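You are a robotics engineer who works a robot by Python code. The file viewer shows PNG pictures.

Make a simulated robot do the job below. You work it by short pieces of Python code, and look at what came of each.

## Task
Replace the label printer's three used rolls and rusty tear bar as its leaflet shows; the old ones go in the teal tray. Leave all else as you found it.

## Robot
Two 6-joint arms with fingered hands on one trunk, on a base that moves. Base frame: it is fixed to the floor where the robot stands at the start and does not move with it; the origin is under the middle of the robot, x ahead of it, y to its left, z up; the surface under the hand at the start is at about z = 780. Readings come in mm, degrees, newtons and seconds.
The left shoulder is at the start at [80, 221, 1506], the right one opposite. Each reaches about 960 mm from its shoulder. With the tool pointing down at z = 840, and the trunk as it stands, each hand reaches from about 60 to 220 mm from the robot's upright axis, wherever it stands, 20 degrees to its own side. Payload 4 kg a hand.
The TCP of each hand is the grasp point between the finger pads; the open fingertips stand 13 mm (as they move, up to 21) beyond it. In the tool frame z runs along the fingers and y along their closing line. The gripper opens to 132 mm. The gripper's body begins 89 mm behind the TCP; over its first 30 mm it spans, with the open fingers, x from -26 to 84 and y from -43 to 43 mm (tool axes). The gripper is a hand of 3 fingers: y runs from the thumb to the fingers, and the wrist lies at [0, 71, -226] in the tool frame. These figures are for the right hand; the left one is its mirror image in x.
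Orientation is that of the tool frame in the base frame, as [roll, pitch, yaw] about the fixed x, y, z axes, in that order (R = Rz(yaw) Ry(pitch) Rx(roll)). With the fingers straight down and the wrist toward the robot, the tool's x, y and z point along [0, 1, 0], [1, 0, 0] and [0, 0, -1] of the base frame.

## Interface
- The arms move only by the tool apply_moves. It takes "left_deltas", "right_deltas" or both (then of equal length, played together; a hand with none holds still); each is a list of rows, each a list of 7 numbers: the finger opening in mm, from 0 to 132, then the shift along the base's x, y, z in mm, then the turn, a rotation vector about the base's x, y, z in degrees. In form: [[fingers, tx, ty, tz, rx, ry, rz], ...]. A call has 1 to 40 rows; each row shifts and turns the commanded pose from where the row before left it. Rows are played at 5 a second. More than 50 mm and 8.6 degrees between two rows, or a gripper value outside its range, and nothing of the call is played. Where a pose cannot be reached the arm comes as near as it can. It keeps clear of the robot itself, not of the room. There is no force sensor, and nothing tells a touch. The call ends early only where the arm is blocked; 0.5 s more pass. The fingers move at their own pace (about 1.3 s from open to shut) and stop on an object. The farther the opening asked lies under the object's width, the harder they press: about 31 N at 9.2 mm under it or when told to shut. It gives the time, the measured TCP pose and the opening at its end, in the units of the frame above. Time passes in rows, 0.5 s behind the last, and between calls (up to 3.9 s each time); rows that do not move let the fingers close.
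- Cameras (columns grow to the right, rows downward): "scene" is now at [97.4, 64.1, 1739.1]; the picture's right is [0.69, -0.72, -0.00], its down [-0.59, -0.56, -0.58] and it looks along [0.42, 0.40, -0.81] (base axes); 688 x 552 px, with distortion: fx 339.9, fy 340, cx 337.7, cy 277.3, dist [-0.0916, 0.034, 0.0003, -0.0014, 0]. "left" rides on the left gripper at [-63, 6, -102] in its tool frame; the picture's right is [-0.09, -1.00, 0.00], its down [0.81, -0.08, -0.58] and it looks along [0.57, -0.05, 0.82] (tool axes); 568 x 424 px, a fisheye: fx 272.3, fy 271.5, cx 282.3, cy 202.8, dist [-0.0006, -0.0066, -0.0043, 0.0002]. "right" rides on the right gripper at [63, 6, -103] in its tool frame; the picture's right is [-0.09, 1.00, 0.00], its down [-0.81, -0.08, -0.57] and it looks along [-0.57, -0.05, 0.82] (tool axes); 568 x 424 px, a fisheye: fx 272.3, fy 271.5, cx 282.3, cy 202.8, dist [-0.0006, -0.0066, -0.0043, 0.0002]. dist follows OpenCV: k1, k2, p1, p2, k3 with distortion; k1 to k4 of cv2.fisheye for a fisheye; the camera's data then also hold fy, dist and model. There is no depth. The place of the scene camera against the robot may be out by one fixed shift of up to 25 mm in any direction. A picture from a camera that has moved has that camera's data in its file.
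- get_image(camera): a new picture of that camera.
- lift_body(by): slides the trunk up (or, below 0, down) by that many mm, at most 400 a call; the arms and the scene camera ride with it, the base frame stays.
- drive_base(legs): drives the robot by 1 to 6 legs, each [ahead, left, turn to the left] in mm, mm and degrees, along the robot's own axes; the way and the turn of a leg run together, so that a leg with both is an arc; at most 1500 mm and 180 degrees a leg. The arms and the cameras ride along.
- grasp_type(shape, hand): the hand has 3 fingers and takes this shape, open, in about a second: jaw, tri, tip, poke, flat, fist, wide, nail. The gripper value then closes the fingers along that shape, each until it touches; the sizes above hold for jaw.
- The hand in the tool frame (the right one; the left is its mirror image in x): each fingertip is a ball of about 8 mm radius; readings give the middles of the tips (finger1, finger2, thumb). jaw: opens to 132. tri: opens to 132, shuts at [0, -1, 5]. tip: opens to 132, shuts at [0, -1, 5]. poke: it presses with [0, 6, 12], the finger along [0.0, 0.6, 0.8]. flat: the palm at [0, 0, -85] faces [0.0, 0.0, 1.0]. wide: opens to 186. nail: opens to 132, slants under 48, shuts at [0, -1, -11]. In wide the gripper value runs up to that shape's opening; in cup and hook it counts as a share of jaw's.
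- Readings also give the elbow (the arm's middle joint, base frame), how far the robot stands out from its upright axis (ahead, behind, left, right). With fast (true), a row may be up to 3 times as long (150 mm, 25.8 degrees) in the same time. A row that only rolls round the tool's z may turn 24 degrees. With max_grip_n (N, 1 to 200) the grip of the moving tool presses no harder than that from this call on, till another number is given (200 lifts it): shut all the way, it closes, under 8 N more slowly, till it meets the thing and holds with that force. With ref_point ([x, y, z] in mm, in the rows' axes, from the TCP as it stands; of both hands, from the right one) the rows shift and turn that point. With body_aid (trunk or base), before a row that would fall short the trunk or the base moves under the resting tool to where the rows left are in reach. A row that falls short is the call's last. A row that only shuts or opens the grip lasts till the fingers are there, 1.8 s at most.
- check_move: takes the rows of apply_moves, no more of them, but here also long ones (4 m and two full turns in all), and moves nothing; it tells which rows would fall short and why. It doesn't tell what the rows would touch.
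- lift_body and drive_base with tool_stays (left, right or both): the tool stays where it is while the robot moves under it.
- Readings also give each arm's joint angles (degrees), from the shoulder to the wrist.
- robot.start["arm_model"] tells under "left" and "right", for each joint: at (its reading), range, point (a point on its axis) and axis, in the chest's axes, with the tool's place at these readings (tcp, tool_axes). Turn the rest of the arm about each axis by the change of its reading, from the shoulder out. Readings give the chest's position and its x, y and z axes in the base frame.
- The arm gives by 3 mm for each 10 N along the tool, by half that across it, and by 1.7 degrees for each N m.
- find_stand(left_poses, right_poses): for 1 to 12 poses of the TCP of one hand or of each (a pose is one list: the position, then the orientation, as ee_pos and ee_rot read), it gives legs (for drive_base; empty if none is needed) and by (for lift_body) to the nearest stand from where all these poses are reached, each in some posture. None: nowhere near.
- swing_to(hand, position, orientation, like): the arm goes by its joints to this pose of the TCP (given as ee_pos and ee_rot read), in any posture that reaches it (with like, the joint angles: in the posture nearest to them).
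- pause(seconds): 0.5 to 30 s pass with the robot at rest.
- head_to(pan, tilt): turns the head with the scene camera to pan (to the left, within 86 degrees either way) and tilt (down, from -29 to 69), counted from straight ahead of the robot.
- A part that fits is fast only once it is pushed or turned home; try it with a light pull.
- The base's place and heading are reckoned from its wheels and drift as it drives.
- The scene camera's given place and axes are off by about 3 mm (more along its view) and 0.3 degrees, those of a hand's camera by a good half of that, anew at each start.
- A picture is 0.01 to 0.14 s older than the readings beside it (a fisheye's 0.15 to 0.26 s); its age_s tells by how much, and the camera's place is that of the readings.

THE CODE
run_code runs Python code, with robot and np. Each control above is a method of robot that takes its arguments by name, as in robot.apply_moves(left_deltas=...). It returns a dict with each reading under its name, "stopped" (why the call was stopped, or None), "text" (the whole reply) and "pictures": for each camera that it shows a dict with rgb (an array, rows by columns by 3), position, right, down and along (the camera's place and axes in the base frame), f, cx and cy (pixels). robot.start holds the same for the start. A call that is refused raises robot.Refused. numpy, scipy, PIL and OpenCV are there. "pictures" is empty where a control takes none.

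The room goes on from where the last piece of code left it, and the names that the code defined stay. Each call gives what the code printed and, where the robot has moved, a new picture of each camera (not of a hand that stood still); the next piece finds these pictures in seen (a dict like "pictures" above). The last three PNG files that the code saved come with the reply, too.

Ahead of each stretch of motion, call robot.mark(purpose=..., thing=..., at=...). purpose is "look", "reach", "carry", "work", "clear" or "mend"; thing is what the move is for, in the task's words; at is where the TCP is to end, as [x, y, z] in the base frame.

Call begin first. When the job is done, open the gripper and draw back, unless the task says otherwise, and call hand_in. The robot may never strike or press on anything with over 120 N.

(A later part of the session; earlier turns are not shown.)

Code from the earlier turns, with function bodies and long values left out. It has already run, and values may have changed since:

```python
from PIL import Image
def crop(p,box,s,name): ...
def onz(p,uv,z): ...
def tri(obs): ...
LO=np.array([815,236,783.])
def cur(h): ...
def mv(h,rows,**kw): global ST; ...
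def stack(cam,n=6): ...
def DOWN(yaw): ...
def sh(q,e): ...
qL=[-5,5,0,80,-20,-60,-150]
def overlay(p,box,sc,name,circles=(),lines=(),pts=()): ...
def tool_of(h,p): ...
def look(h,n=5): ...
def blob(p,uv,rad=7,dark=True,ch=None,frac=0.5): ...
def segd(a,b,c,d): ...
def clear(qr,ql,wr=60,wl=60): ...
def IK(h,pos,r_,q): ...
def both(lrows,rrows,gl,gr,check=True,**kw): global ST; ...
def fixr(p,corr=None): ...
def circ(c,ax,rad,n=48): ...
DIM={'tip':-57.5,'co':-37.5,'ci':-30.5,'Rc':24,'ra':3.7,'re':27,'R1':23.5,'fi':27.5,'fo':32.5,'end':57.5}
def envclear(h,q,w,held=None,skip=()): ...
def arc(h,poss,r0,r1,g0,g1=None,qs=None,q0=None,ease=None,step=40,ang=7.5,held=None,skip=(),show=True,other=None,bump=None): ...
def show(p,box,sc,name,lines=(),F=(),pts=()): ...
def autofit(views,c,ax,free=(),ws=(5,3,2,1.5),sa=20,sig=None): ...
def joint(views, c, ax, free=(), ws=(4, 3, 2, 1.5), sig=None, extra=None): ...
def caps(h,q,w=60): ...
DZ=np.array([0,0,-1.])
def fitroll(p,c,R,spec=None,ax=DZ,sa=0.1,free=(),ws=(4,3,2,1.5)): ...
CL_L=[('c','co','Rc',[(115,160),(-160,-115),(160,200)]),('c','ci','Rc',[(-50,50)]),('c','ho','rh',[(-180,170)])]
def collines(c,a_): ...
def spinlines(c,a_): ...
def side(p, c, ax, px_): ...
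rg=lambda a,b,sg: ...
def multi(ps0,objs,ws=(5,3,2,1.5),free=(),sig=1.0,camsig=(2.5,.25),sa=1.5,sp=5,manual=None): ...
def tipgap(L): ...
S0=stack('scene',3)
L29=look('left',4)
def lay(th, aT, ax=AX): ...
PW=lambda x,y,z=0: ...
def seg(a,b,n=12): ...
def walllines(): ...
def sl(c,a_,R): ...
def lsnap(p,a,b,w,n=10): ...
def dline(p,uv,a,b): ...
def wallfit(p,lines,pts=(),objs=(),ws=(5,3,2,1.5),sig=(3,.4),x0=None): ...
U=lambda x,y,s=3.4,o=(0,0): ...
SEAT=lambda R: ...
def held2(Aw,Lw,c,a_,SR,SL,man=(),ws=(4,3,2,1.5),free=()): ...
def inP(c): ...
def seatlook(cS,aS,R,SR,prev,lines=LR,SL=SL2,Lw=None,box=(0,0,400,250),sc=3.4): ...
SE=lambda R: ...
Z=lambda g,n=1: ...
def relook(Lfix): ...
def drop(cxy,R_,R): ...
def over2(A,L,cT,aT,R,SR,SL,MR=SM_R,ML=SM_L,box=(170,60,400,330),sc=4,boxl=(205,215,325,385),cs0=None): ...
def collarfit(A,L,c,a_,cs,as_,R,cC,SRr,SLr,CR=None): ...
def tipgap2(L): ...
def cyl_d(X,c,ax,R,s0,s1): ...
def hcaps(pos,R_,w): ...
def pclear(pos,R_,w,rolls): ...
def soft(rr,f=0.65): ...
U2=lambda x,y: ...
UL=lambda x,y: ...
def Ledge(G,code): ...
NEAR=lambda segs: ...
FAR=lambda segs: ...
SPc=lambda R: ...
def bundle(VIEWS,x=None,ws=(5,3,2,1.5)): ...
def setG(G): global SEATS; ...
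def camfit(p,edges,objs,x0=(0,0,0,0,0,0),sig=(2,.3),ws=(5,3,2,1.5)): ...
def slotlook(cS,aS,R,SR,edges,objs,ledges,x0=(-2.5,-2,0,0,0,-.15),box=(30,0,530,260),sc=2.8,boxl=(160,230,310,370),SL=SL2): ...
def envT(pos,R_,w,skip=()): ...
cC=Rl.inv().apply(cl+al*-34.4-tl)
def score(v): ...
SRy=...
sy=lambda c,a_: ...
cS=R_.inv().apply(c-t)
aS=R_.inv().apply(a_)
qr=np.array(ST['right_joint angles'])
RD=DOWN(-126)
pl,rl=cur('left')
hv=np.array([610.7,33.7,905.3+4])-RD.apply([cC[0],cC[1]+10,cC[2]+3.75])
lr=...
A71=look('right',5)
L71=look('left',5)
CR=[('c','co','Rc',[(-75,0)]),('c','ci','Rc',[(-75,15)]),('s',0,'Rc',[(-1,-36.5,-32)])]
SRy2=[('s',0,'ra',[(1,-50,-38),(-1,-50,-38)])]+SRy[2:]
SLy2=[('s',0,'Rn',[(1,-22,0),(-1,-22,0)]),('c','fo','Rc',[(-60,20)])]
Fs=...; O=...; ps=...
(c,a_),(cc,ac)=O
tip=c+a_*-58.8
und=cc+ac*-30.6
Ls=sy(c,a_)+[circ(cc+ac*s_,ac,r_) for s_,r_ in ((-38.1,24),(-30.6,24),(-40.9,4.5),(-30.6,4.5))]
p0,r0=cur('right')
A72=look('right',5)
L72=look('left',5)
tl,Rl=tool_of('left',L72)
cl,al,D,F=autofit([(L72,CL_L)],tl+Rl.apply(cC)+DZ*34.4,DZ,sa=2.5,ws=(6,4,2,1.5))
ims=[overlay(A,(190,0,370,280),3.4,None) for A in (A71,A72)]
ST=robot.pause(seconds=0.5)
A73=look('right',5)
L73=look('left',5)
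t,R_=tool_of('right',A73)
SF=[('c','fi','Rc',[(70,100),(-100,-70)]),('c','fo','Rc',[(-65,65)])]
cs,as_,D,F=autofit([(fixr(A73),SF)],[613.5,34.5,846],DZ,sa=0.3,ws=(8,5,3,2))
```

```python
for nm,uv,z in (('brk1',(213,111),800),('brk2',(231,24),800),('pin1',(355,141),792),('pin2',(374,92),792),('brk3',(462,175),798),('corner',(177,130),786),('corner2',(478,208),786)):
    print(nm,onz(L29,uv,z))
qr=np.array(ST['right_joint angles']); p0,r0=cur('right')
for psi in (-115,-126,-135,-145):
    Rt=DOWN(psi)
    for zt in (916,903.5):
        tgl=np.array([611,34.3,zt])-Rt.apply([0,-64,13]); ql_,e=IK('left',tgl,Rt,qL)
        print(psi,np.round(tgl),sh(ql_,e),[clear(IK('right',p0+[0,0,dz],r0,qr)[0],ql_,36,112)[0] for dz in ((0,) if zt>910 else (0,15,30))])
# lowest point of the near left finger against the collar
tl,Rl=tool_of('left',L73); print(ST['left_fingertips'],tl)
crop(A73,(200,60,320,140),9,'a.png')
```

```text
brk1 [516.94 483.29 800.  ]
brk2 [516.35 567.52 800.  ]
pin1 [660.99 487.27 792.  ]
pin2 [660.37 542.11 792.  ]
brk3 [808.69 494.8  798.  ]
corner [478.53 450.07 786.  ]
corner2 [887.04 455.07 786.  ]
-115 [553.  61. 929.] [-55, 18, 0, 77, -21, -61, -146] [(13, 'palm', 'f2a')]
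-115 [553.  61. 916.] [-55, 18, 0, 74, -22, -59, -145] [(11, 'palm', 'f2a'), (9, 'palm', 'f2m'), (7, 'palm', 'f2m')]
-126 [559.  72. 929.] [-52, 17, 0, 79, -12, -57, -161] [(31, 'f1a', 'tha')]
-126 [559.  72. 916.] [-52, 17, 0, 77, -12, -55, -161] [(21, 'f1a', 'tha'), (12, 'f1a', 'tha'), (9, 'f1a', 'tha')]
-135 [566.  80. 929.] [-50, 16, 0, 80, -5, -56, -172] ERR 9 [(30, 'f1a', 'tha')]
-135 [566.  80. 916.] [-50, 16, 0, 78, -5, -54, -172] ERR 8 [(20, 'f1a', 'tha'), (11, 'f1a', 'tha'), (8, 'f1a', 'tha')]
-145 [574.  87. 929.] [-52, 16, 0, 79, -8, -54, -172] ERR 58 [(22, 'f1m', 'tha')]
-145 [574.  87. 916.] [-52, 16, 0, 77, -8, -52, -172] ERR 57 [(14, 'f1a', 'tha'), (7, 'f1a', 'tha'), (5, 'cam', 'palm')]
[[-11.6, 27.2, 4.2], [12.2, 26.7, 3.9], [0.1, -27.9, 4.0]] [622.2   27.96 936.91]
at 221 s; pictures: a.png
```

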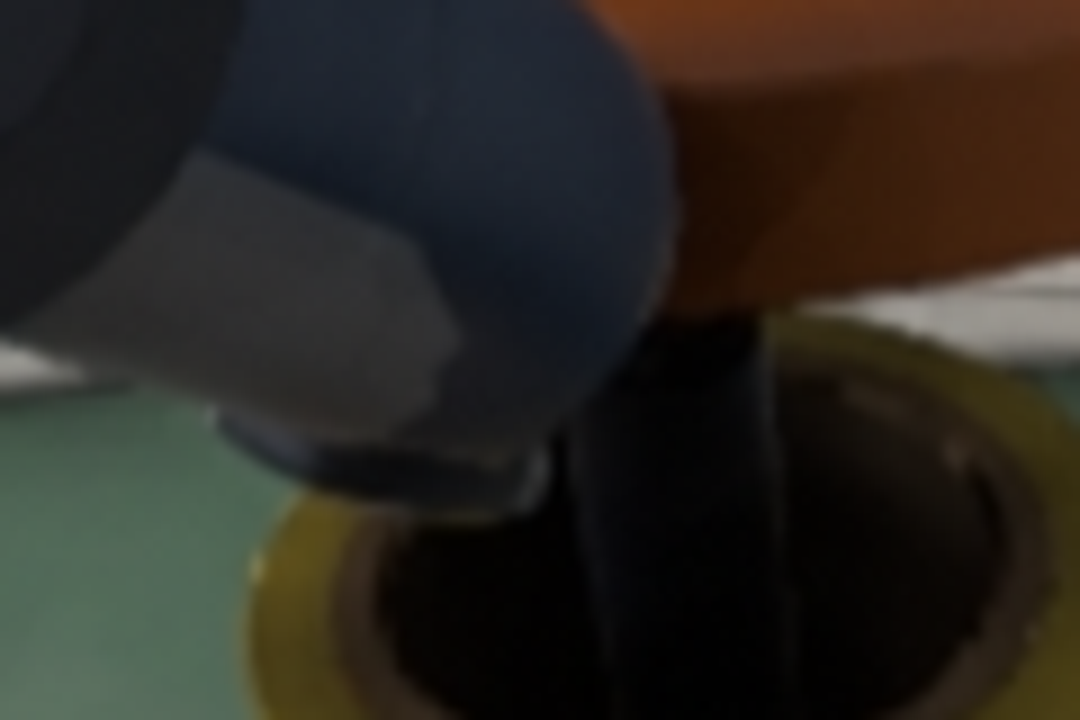

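```python
def clearN(qr,ql,wr,wl,n=6):
    A=caps('right',qr,wr);B=caps('left',ql,wl)
    return sorted((round(segd(a[0],a[1],b[0],b[1])-a[2]-b[2]),i,j) for i,a in A.items() for j,b in B.items() if not(j in('tha','thm') and i in('f1a','f2a','tha','f1m','thm')))[:n]
Rt=DOWN(-127); tgl=np.array([611,34.3,903.5])-Rt.apply([0,-64,13]); ql_,e=IK('left',tgl,Rt,qL)
for dz in (0,15,30): print(dz,clearN(IK('right',p0+[0,0,dz],r0,qr)[0],ql_,36,112,4))
print(envclear('left',ql_,112,None,('spindle','mand')))
for psi in (-70,-80,-90):
    q,e=IK('left',[590,500,799],DOWN(psi),qL); print(psi,sh(q,e))
# thumb line against opening, from stored readings
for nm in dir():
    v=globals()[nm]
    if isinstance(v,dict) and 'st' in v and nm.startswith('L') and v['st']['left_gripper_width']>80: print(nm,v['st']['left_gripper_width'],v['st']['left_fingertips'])
print(robot.start['left_gripper_width'],robot.start['left_fingertips'])
Image.fromarray(robot.start['pictures']['left']['rgb']).resize((1136,848)).save('b.png')
```

```text
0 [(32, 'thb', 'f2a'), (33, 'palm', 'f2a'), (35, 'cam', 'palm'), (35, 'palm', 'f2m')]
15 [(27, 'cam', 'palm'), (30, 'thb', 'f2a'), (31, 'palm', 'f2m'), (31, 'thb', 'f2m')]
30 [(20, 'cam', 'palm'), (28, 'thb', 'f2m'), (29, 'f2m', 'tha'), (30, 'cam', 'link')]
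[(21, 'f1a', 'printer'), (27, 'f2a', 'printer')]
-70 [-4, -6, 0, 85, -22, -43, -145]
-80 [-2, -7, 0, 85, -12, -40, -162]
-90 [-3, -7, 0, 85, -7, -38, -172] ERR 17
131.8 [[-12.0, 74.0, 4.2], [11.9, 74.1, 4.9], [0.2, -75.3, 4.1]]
at 221 s; pictures: b.png
```

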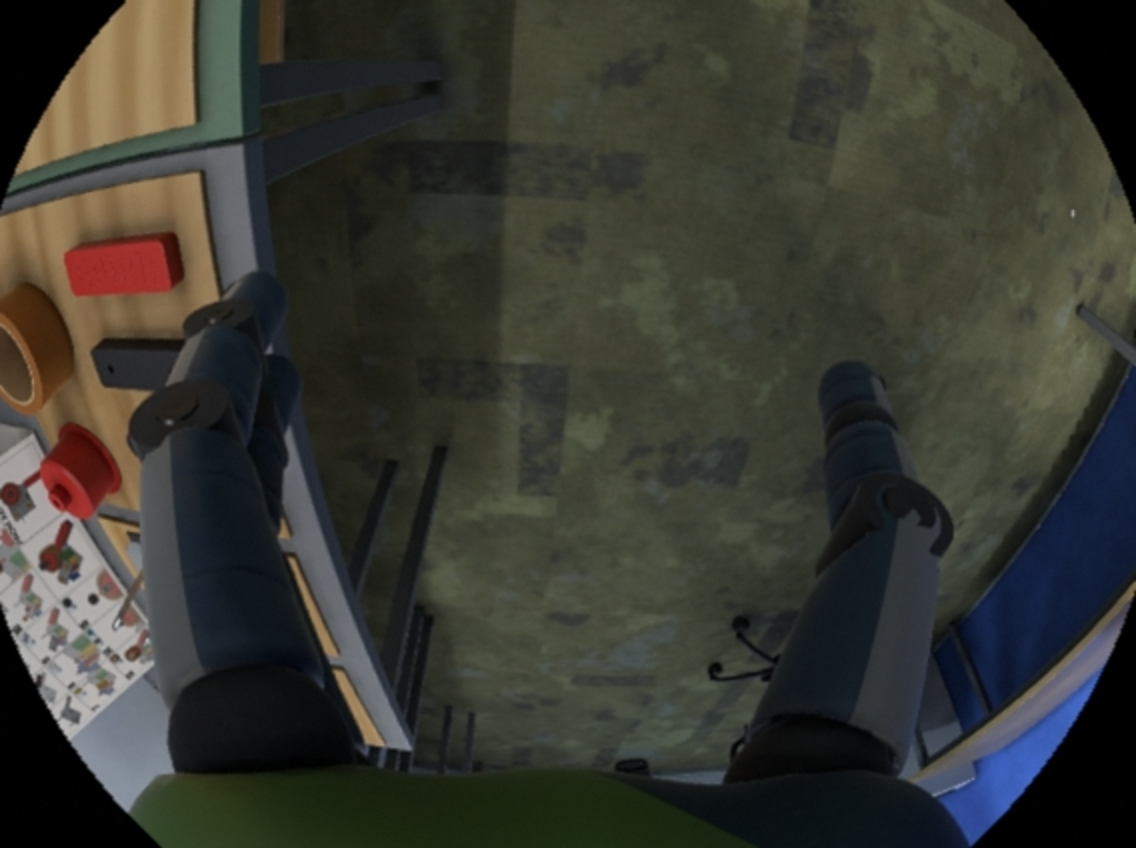

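```python
pl,rl=cur('left'); REST=np.array([592,505,800.]); RR=DOWN(-78)
lr,Ql=arc('left',[pl,pl+[-2,20,22],[605,170,968],[595,380,950],[592,490,880],REST+[0,0,22]],rl,RR,30,step=44,show=False,other=qr,ease=([0,0.8,1],[0,1,1]),skip=('table',))
lr+=[[30,0,0,-13,0,0,0],[30,0,0,-6,0,0,0],[30,0,0,-3,0,0,0]]
c_=robot.check_move(left_deltas=lr)['text']; print(c_[:30])
if 'every row' in c_:
    robot.mark(purpose='mend',thing='orange collar, rested on the board to free the left hand for the tight roll',at=[float(x) for x in REST])
    mv('left',lr); ST=robot.pause(seconds=0.5)
    L74=look('left',5); tl,Rl=tool_of('left',L74)
    cl,al,D,F=autofit([(L74,CL_L)],tl+Rl.apply(cC)+DZ*34.4,DZ,sa=2.5,ws=(6,4,2,1.5)); print(tl,np.degrees(al[:2]),'collar in tool',Rl.inv().apply(cl+al*-34.4-tl),'underside z',(cl+al*-30.6)[2])
    print('pins',[tri([(L74,np.array(a)),(L29,np.array(b))])[0] for a,b in ()])
    Image.fromarray(L74['rgb']).resize((1136,848),Image.LANCZOS).save('b.png')
```

```text
left 13 rows; ik err 0.0 env (31, 'f2a', 'head') arms (40, 'cam', 'f2m') j6 73 j7 161
every row is in reach
left fin
left t 224.5 [593.1, 507.7, 803.1] [-179.7, 0.0, -78.0] w 30.3 q [-1.4, -7.0, 0.0, 86.2, -13.4, -40.6, -159.2]
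rms px 0.09019031414667271 sd [1.61 1.81 1.99 2.48 2.28] {}
[593.35 506.72 803.11] [ 0.05 -0.64] collar in tool [-0.61  1.73 10.97] underside z 788.3370217013899
pins []
at 225 s; pictures: scene, left, b.png
```

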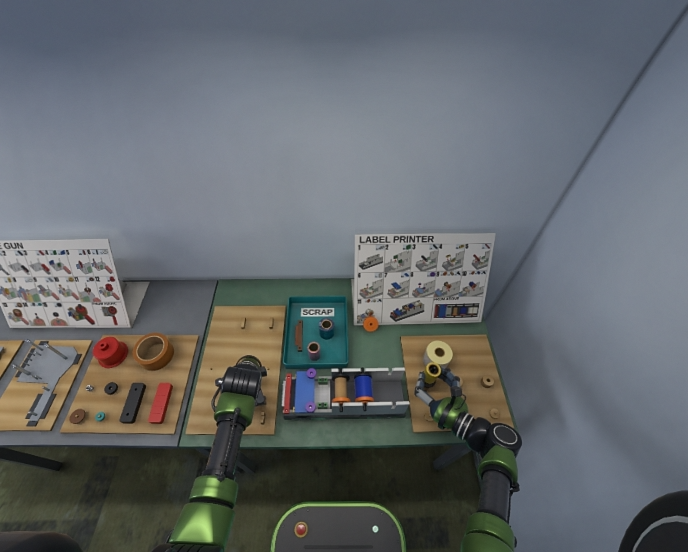

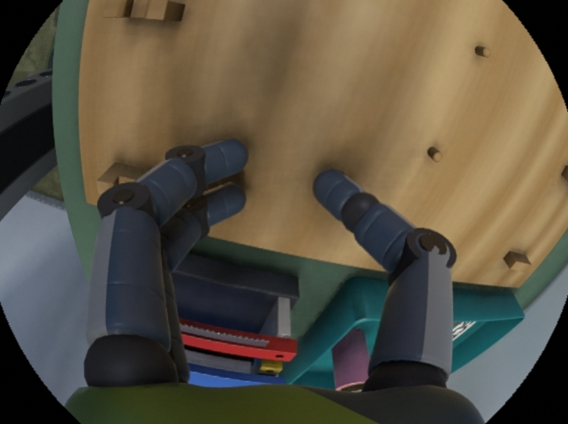

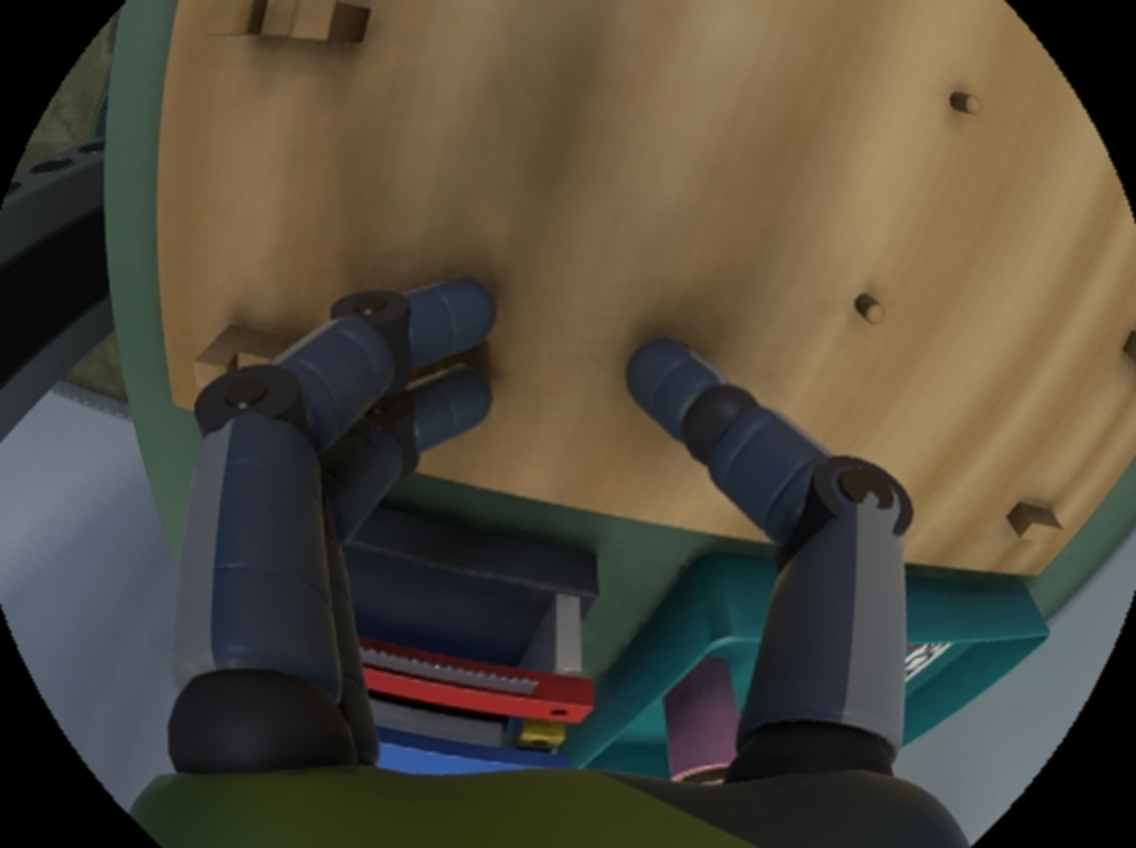

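```python
S2=stack('scene',6); crop(S2,(270,270,510,440),5.5,'s.png'); crop(S2,(345,300,400,345),16,'c.png')
A75=look('right',5); Image.fromarray(A75['rgb']).resize((1136,848),Image.LANCZOS).save('a.png'); print(ST['t'],LO)
```

```text
225.0 [815. 236. 783.]
at 225 s; pictures: s.png, c.png, a.png
```

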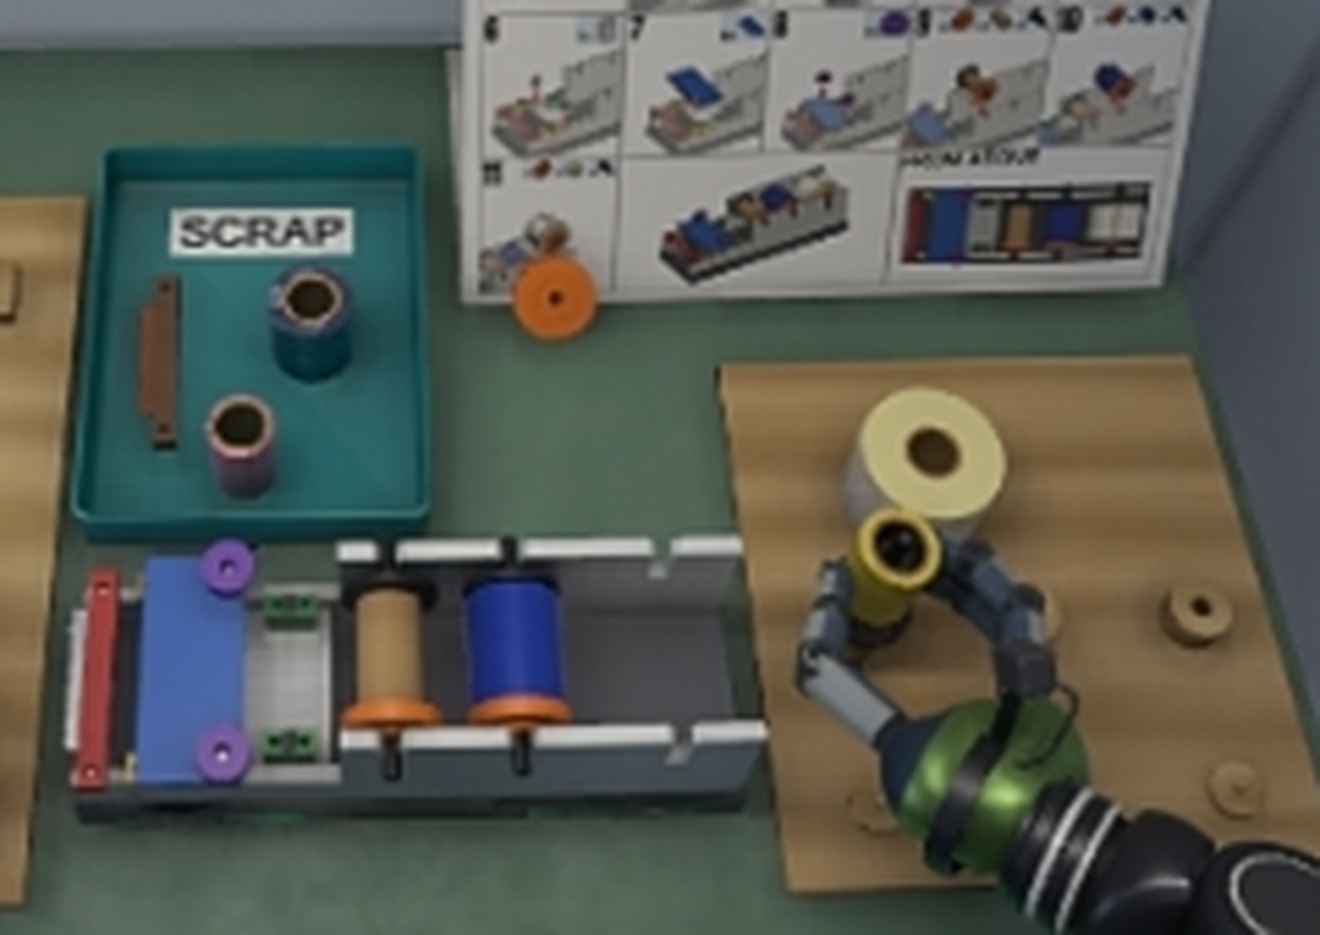

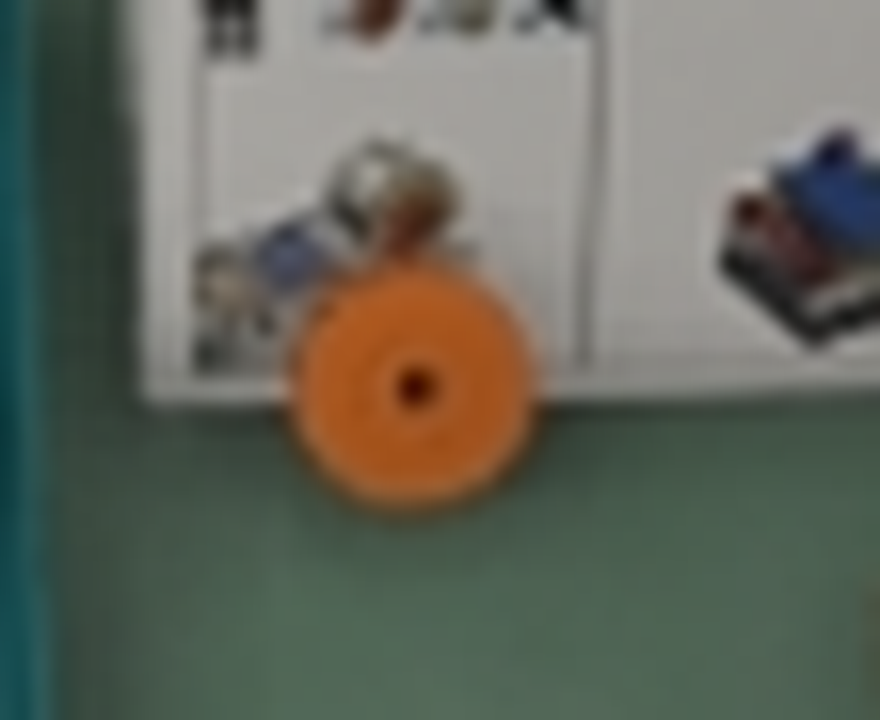

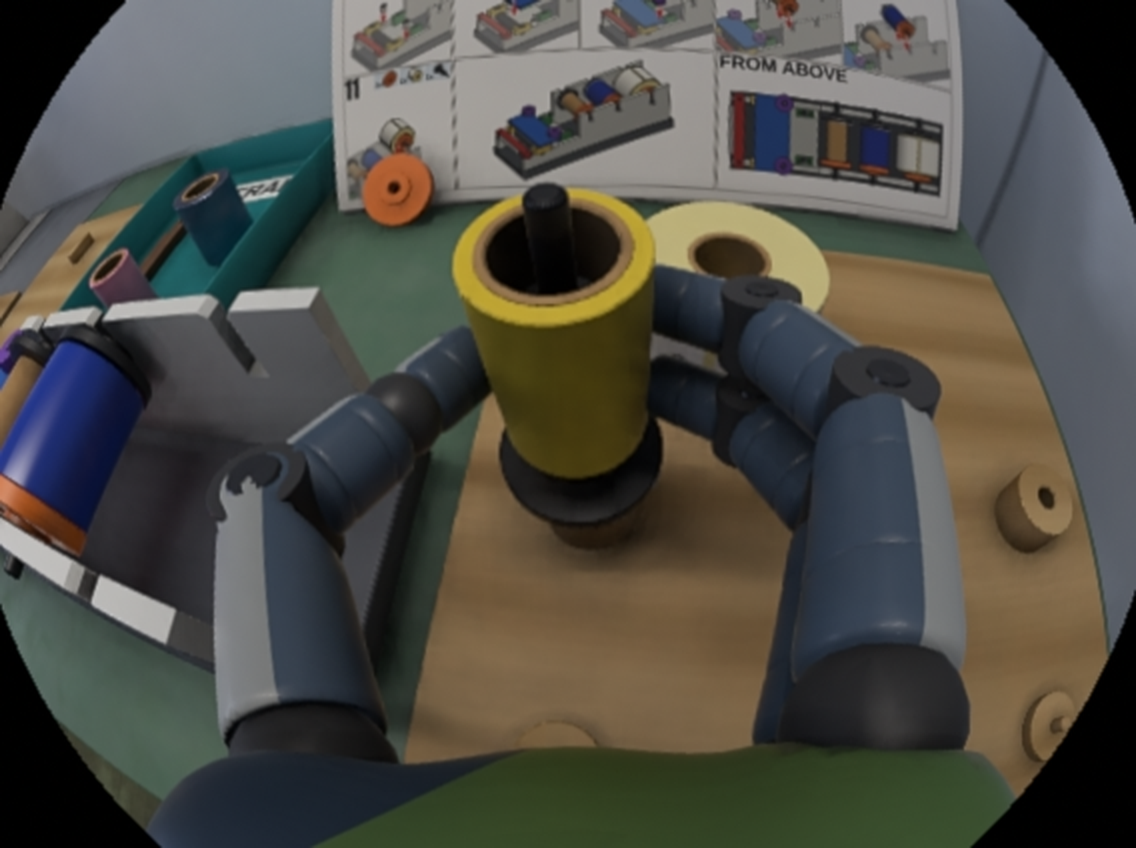

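```python
t,R_=tool_of('right',A75); DIM['Rn']=19.5
SSp=[('c','tip','ra',[(100,260)]),('s',0,'ra',[(1,-56,-50),(-1,-56,-50)]),('c','fi','Rc',[(70,100),(-100,-70)]),('c','fo','Rc',[(-65,65)])]
cs,as_,D,F=autofit([(fixr(A75),SSp)],[612.5,34.4,857.5],R_.apply(aS),sa=0.5,ws=(8,5,3,2)); print('spindle centre',cs,'tip',cs+as_*-58.8,'roll',t+R_.apply(cS))
print('leaflet corners then/now',blob if False else '',np.abs(S2['rgb'][235:300,356:495].astype(float)/S2['rgb'][235:300,356:495].mean()-S0['rgb'][235:300,356:495]/S0['rgb'][235:300,356:495].mean()).mean())
Image.fromarray(np.hstack([overlay(S,(345,225,505,335),4,None) for S in (S0,S2)])).save('s.png')
pl,rl=cur('left'); RT=DOWN(-127); hv=np.array([610.5,34.3,916+9])-RT.apply([0,-64,13]); print(hv)
lr,Ql=arc('left',[pl,pl+[0,-4,40],[590,430,935],[580,250,968],[563,100,958],hv],rl,RT,30,112,step=44,show=False,other=qr,ease=([0,0.3,1],[0,0.05,1]),skip=('table','spindle','mand'))
print(min(clearN(qr,q,36,112,1)[0] for q in Ql))
lr=soft(lr); c_=robot.check_move(left_deltas=lr)['text']; print(c_[:30])
```

```text
rms px 0.7813427011888109 sd [0.54 0.17 0.67 0.63 0.25] {}
spindle centre [613.08  36.68 858.23] tip [610.39  36.5  916.97] roll [611.4   36.41 877.  ]
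leaflet corners then/now  0.010432342666040232
[559.39  72.82 938.  ]
left 13 rows; ik err 0.0 env (31, 'f2a', 'head') arms (23, 'thb', 'f2a') j6 72 j7 163
(38, 'palm', 'f2a')
every row is in reach
left fin
at 225 s; pictures: scene, s.png
```

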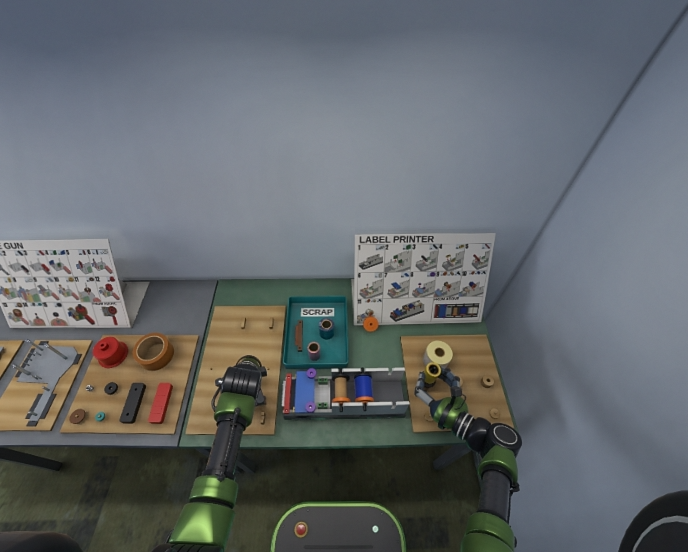

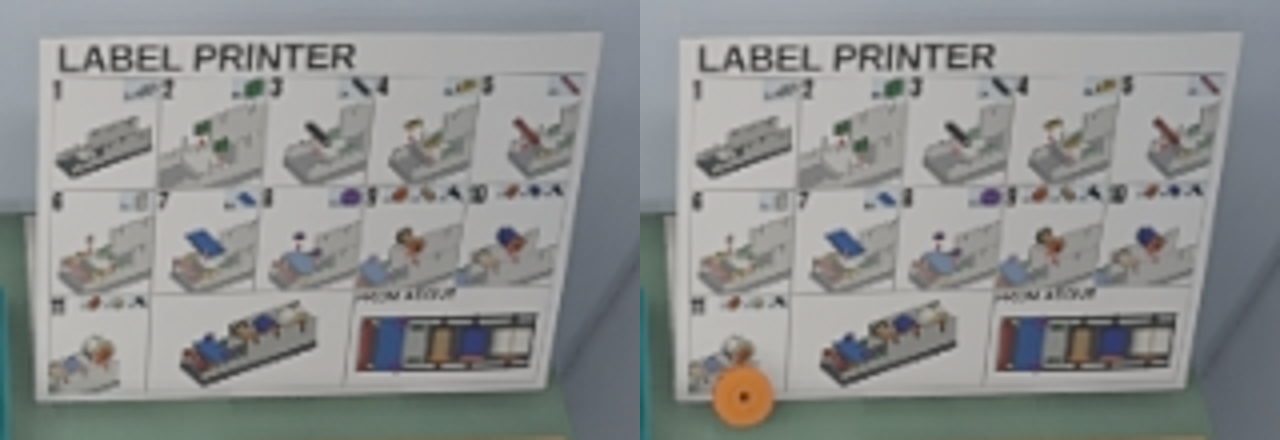

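```python
robot.mark(purpose='reach',thing='tip of the third spindle, to push it out of the tight yellow roll with the thumb',at=[float(x) for x in hv])
mv('left',lr); ST=robot.pause(seconds=0.5); print(ST['left_fingertips'])
A76=look('right',5); L76=look('left',5); tl,Rl=tool_of('left',L76); t,R_=tool_of('right',A76)
th=tl+Rl.apply(ST['left_fingertips'][2]); print('thumb',th)
overlay(fixr(A76),(170,0,390,200),5,'a.png',circles=[(th,8.5)],lines=[circ(t+R_.apply(cS+aS*-27.5),DZ,12.3)])
Image.fromarray(L76['rgb']).resize((1136,848),Image.LANCZOS).save('b.png')
```

```text
left t 228.4 [559.9, 69.2, 937.0] [179.9, 0.1, -127.1] w 113.3 q [-52.1, 17.3, 0.0, 79.7, -11.3, -58.6, -162.3]
[[-12.5, 64.5, 6.2], [11.7, 63.9, 5.5], [-0.6, -65.6, 3.3]]
thumb [611.15  29.19 932.63]
at 229 s; pictures: scene, left, a.png, b.png
```

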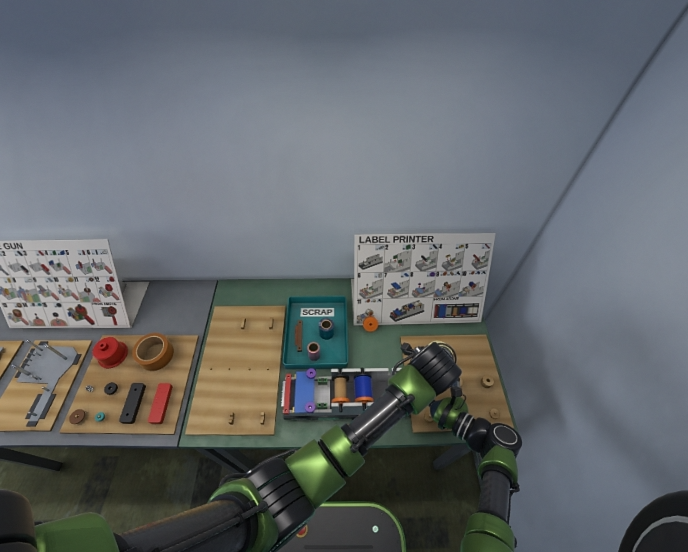

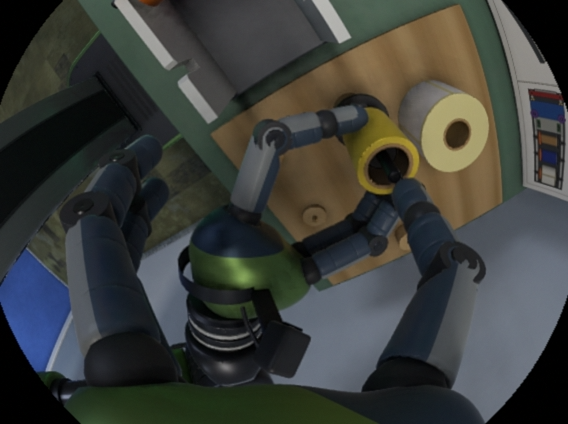

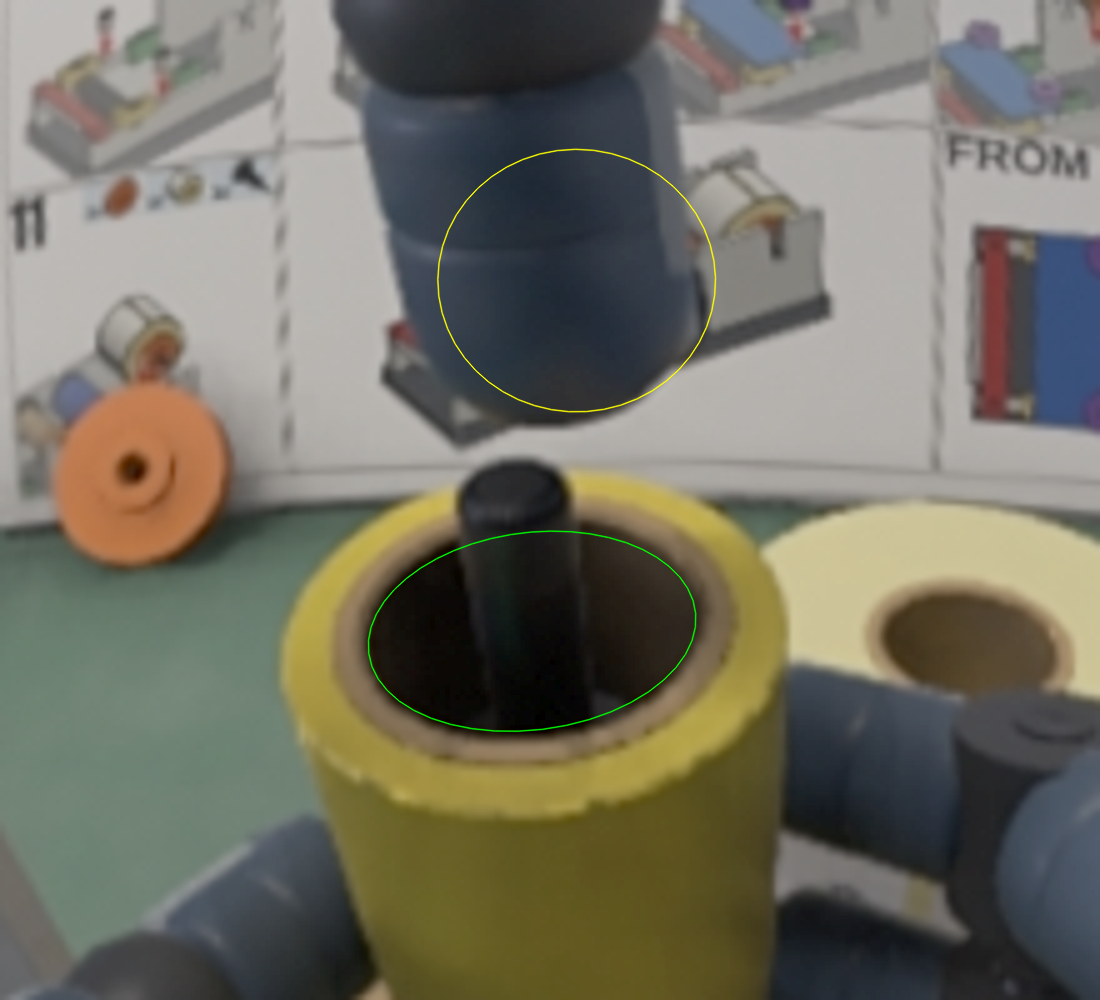

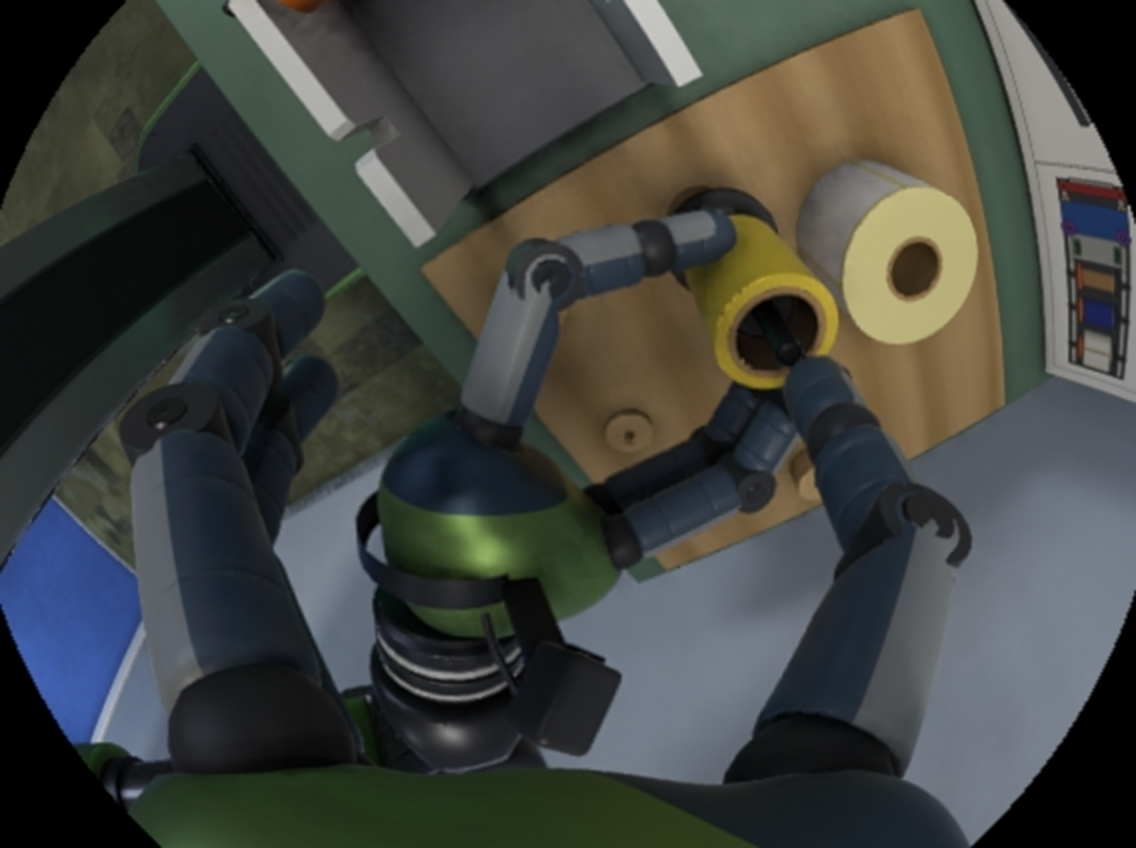

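```python
DIM['Rn']=19.5; DIM['yt']=-27.8; DIM['Ry']=12.4
SYr=[('c','yt','Rn',[(-170,170)]),('c','yt','Ry',[(-170,170)]),('s',0,'Rn',[(1,-24,-20),(-1,-24,-20),(1,15,24),(-1,15,24)]),('c','bot','Rn',[(-60,60)])]
SYl=[('c','yt','Rn',[(-110,110)]),('c','yt','Ry',[(-110,110)]),('s',0,'Rn',[(1,-24,-10),(-1,-24,-10)])]
c,a_,D,ps,Fs=joint([(fixr(A76),SYr),(L76,SYl)],t+R_.apply(cS),R_.apply(aS),ws=(6,4,2,1.5),free=('yt','Ry')); print(c,np.degrees(a_[:2]))
tipR=U(514,487,5,(170,0)); tipL=U(788,352,2)
Xt,e=tri([(ps[0],np.array(tipR)),(ps[1],np.array(tipL))]); print('tip',Xt,e,'axis at that height',c+a_*((Xt-c)@a_))
Xb,e=tri([(ps[0],np.array(U(548,282,5,(170,0)))),(ps[1],np.array(U(820,388,2)))]); print('ball',Xb,e,'axis there',c+a_*((Xb-c)@a_))
Xj,e=tri([(ps[0],np.array(U(497,-25,5,(170,0)))),(ps[1],np.array(U(841,436,2)))]); print('joint',Xj,e,'axis there',c+a_*((Xj-c)@a_))
Ls=[circ(c+a_*D['yt'],a_,r_) for r_ in (19.5,D['Ry'])]
overlay(ps[0],(170,0,390,200),5,'a.png',circles=[(Xb,9),(Xj,10)],lines=Ls,pts=[Xt]); overlay(ps[1],(340,120,480,280),6,'b.png',circles=[(Xb,9),(Xj,10)],lines=Ls,pts=[Xt])
```

```text
rms [0.37, 0.58] {'yt': -35.96, 'Ry': 12.84} cam [  4.99  -1.74 -11.22  -0.07   0.2    0.01]
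[615.64  35.59 867.85] [4.21 0.51]
tip [611.78  36.32 915.02] [array([-3.4,  3.6]), array([2.8, 1.9])] axis at that height [612.16  35.17 915.04]
ball [614.08  33.01 929.61] [array([-4.1,  4.6]), array([3.2, 2.8])] axis there [611.11  35.04 929.41]
joint [612.04  34.46 950.05] [array([-7.3,  8.9]), array([5.1, 6.4])] axis there [609.6   34.86 949.87]
at 229 s; pictures: a.png, b.png
```

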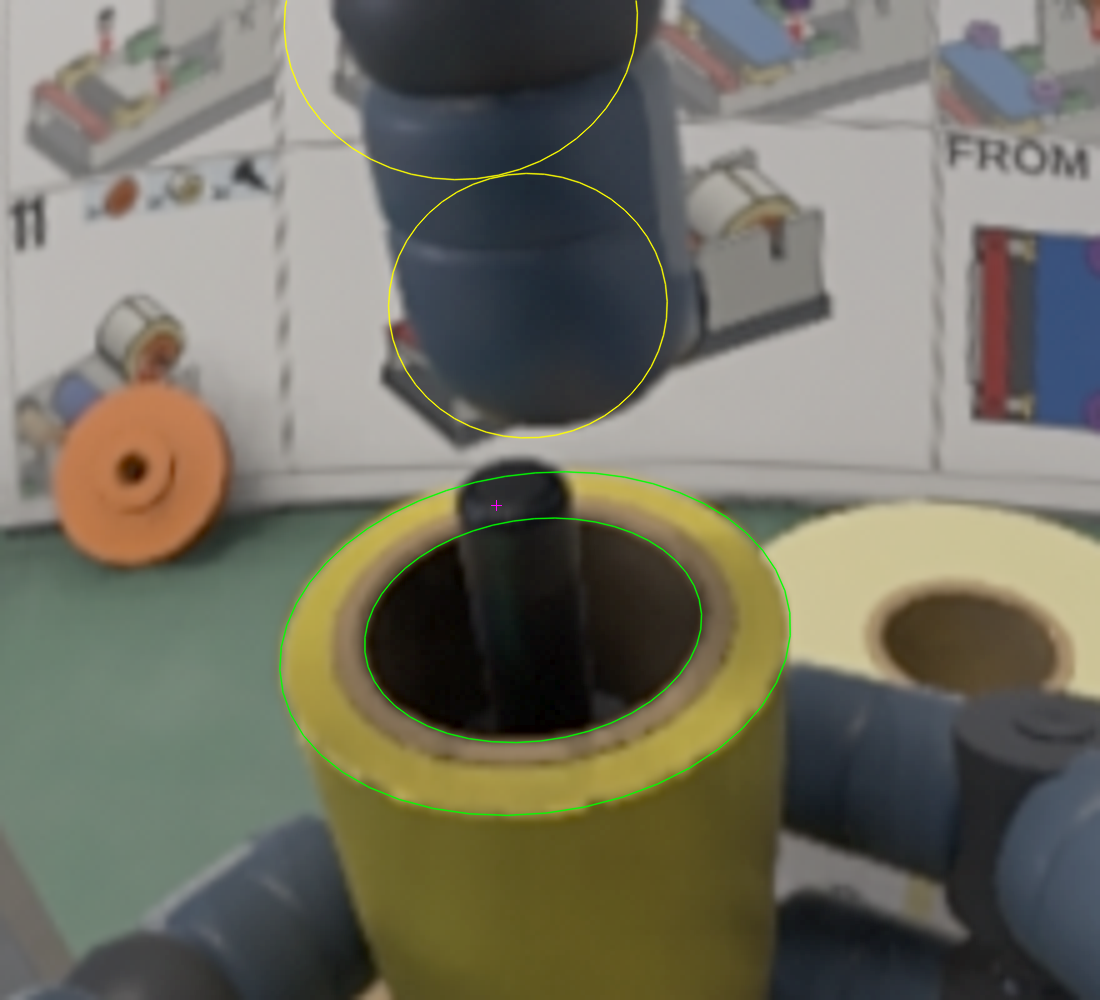

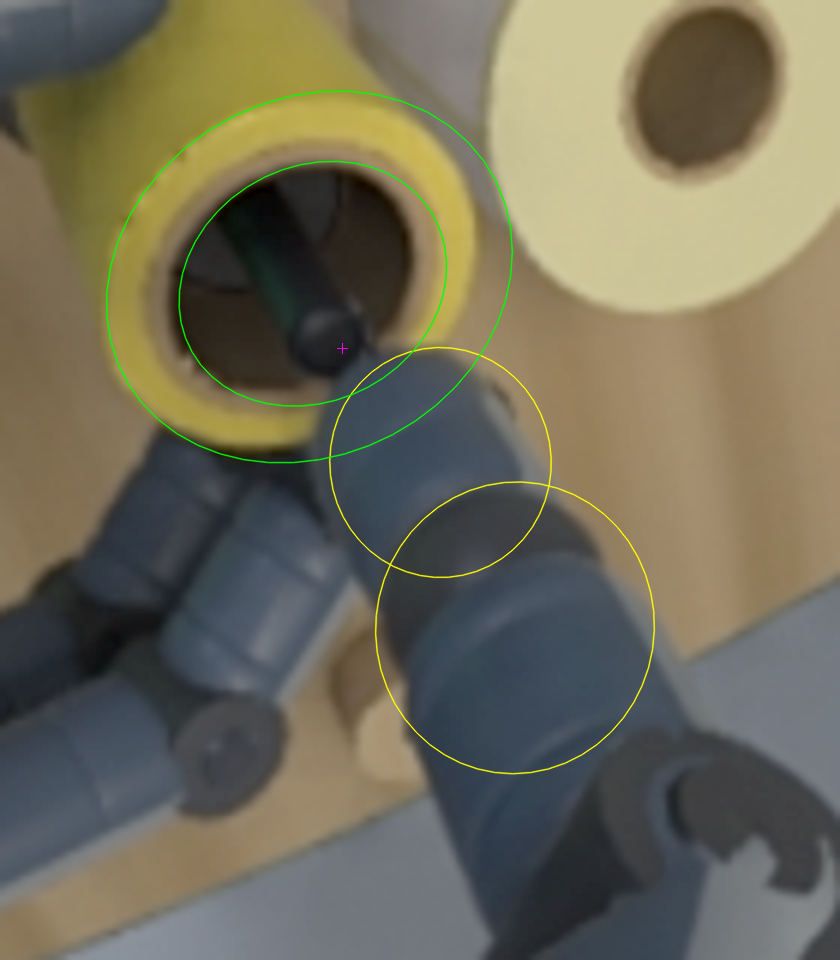

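```python
U6=lambda x,y: U(x,y,6,(340,120))
man={(0,1):[('c','yt','Rn',np.array([U6(*p) for p in ((330,97),(420,125),(475,235),(240,450),(150,425),(102,330),(130,215),(220,125))])),('c','yt','Ry',np.array([U6(*p) for p in ((320,165),(400,215),(412,270),(255,390),(185,355),(168,300),(215,205))]))]}
DIM['yt']=-28.0; DIM['Ry']=12.6
O,ps,Fs,D=multi([fixr(A76),L76],[(t+R_.apply(cS),R_.apply(aS),[SYr,None])],manual=man,ws=(3,2,1.5),sa=1.0); (c,a_),=O; print(c,np.degrees(a_[:2]))
Xt,e=tri([(ps[0],np.array(tipR)),(ps[1],np.array(U6(325,340)))]); print('tip',Xt,e,'axis at that height',c+a_*((Xt-c)@a_))
Xb,e=tri([(ps[0],np.array(U(548,282,5,(170,0)))),(ps[1],np.array(U6(415,445)))]); print('ball',Xb,e,'axis there',c+a_*((Xb-c)@a_))
Xj,e=tri([(ps[0],np.array(U(497,-25,5,(170,0)))),(ps[1],np.array(U6(490,595)))]); print('joint',Xj,e,'axis there',c+a_*((Xj-c)@a_))
Ls=[circ(c+a_*D['yt'],a_,r_) for r_ in (19.5,D['Ry'])]
overlay(ps[0],(170,0,390,200),4,'a.png',circles=[(Xb,9),(Xj,10)],lines=Ls,pts=[Xt]); overlay(ps[1],(340,120,480,280),6,'b.png',circles=[(Xb,9),(Xj,10)],lines=Ls,pts=[Xt])
```

```text
rms [[0.68, 0.62]] cam [ 2.85  2.35 -0.61  0.01 -0.12  0.05] {}
[612.08  34.78 877.2 ] [2.13 0.02]
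tip [610.68  35.11 916.75] [array([-1.1,  1.2]), array([0.8, 0.6])] axis at that height [610.61  34.76 916.75]
ball [612.81  31.68 931.35] [array([-1.2,  1.3]), array([0.8, 0.7])] axis there [610.07  34.76 931.25]
joint [611.28  32.51 952.15] [array([-1.9,  2.3]), array([1.2, 1.5])] axis there [609.29  34.75 952.07]
at 229 s; pictures: a.png, b.png
```

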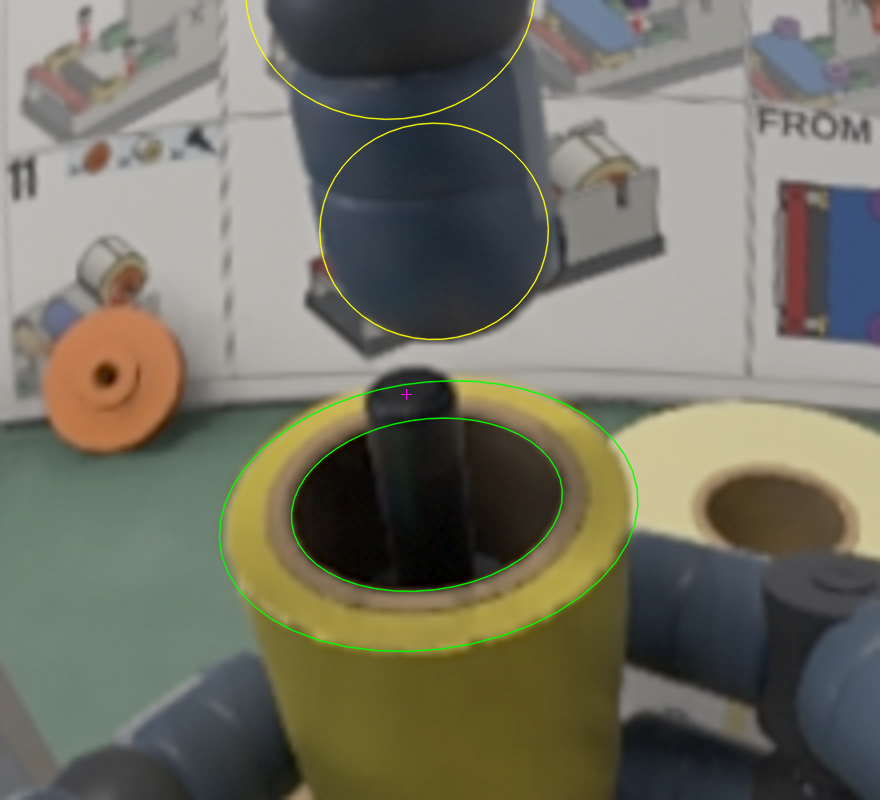

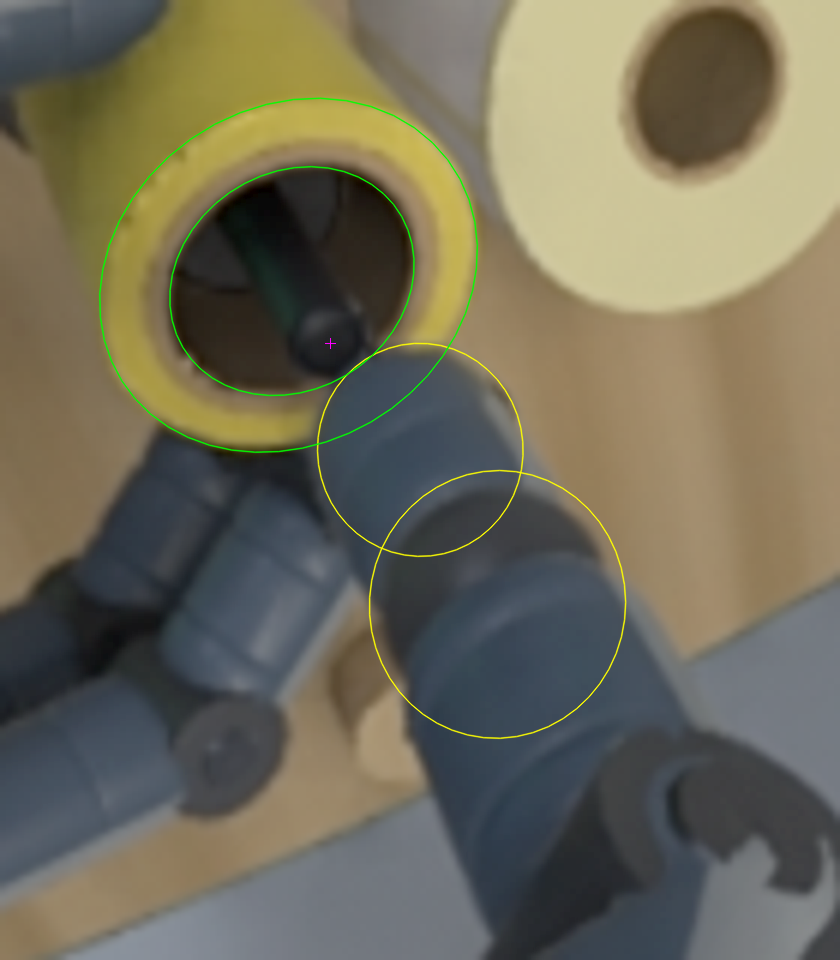

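```python
p,r=cur('left')
robot.mark(purpose='work',thing='third spindle, pushed down out of the tight yellow roll',at=[float(x) for x in p+[-1.6,3,-19]])
mv('left',[[112,-1.9,3.0,-3,0,0,0],[112,0,0,-3,0,0,0],[112,0.1,0,-4,0,0,0],[112,0.1,0,-5,0,0,0],[112,0.1,0,-4,0,0,0]]); ST=robot.pause(seconds=0.5); print(ST['left_fingertips'],ST['left_ee_pos'],ST['right_ee_pos'])
A77=look('right',5); L77=look('left',5); t,R_=tool_of('right',A77)
cs,as_,D,F=autofit([(fixr(A77),SF)],[613.5,34.5,846],DZ,sa=0.3,ws=(8,5,3,2)); print('spindle centre',cs,'roll',t+R_.apply(cS))
show(fixr(A77),(170,0,400,300),3.6,'a.png',[circ(cs+as_*s_,as_,r_) for s_,r_ in ((26.8,24),(31.6,24))],F[0]); overlay(L77,(340,120,480,280),6,'b.png')
```

```text
left t 230.4 [557.9, 71.7, 920.0] [-179.4, 0.0, -127.0] w 113.0 q [-52.0, 16.3, 0.0, 78.0, -12.0, -55.2, -161.4]
[[-12.5, 64.5, 6.2], [11.7, 63.9, 5.5], [-0.3, -66.0, 4.1]] [557.9, 71.6, 920.0] [609.0, 33.6, 875.2]
rms px 0.7918770756296798 sd [0.31 0.19 0.74 0.32 0.32] {}
spindle centre [614.58  36.43 848.99] roll [612.53  36.09 874.66]
at 231 s; pictures: scene, left, a.png, b.png
```

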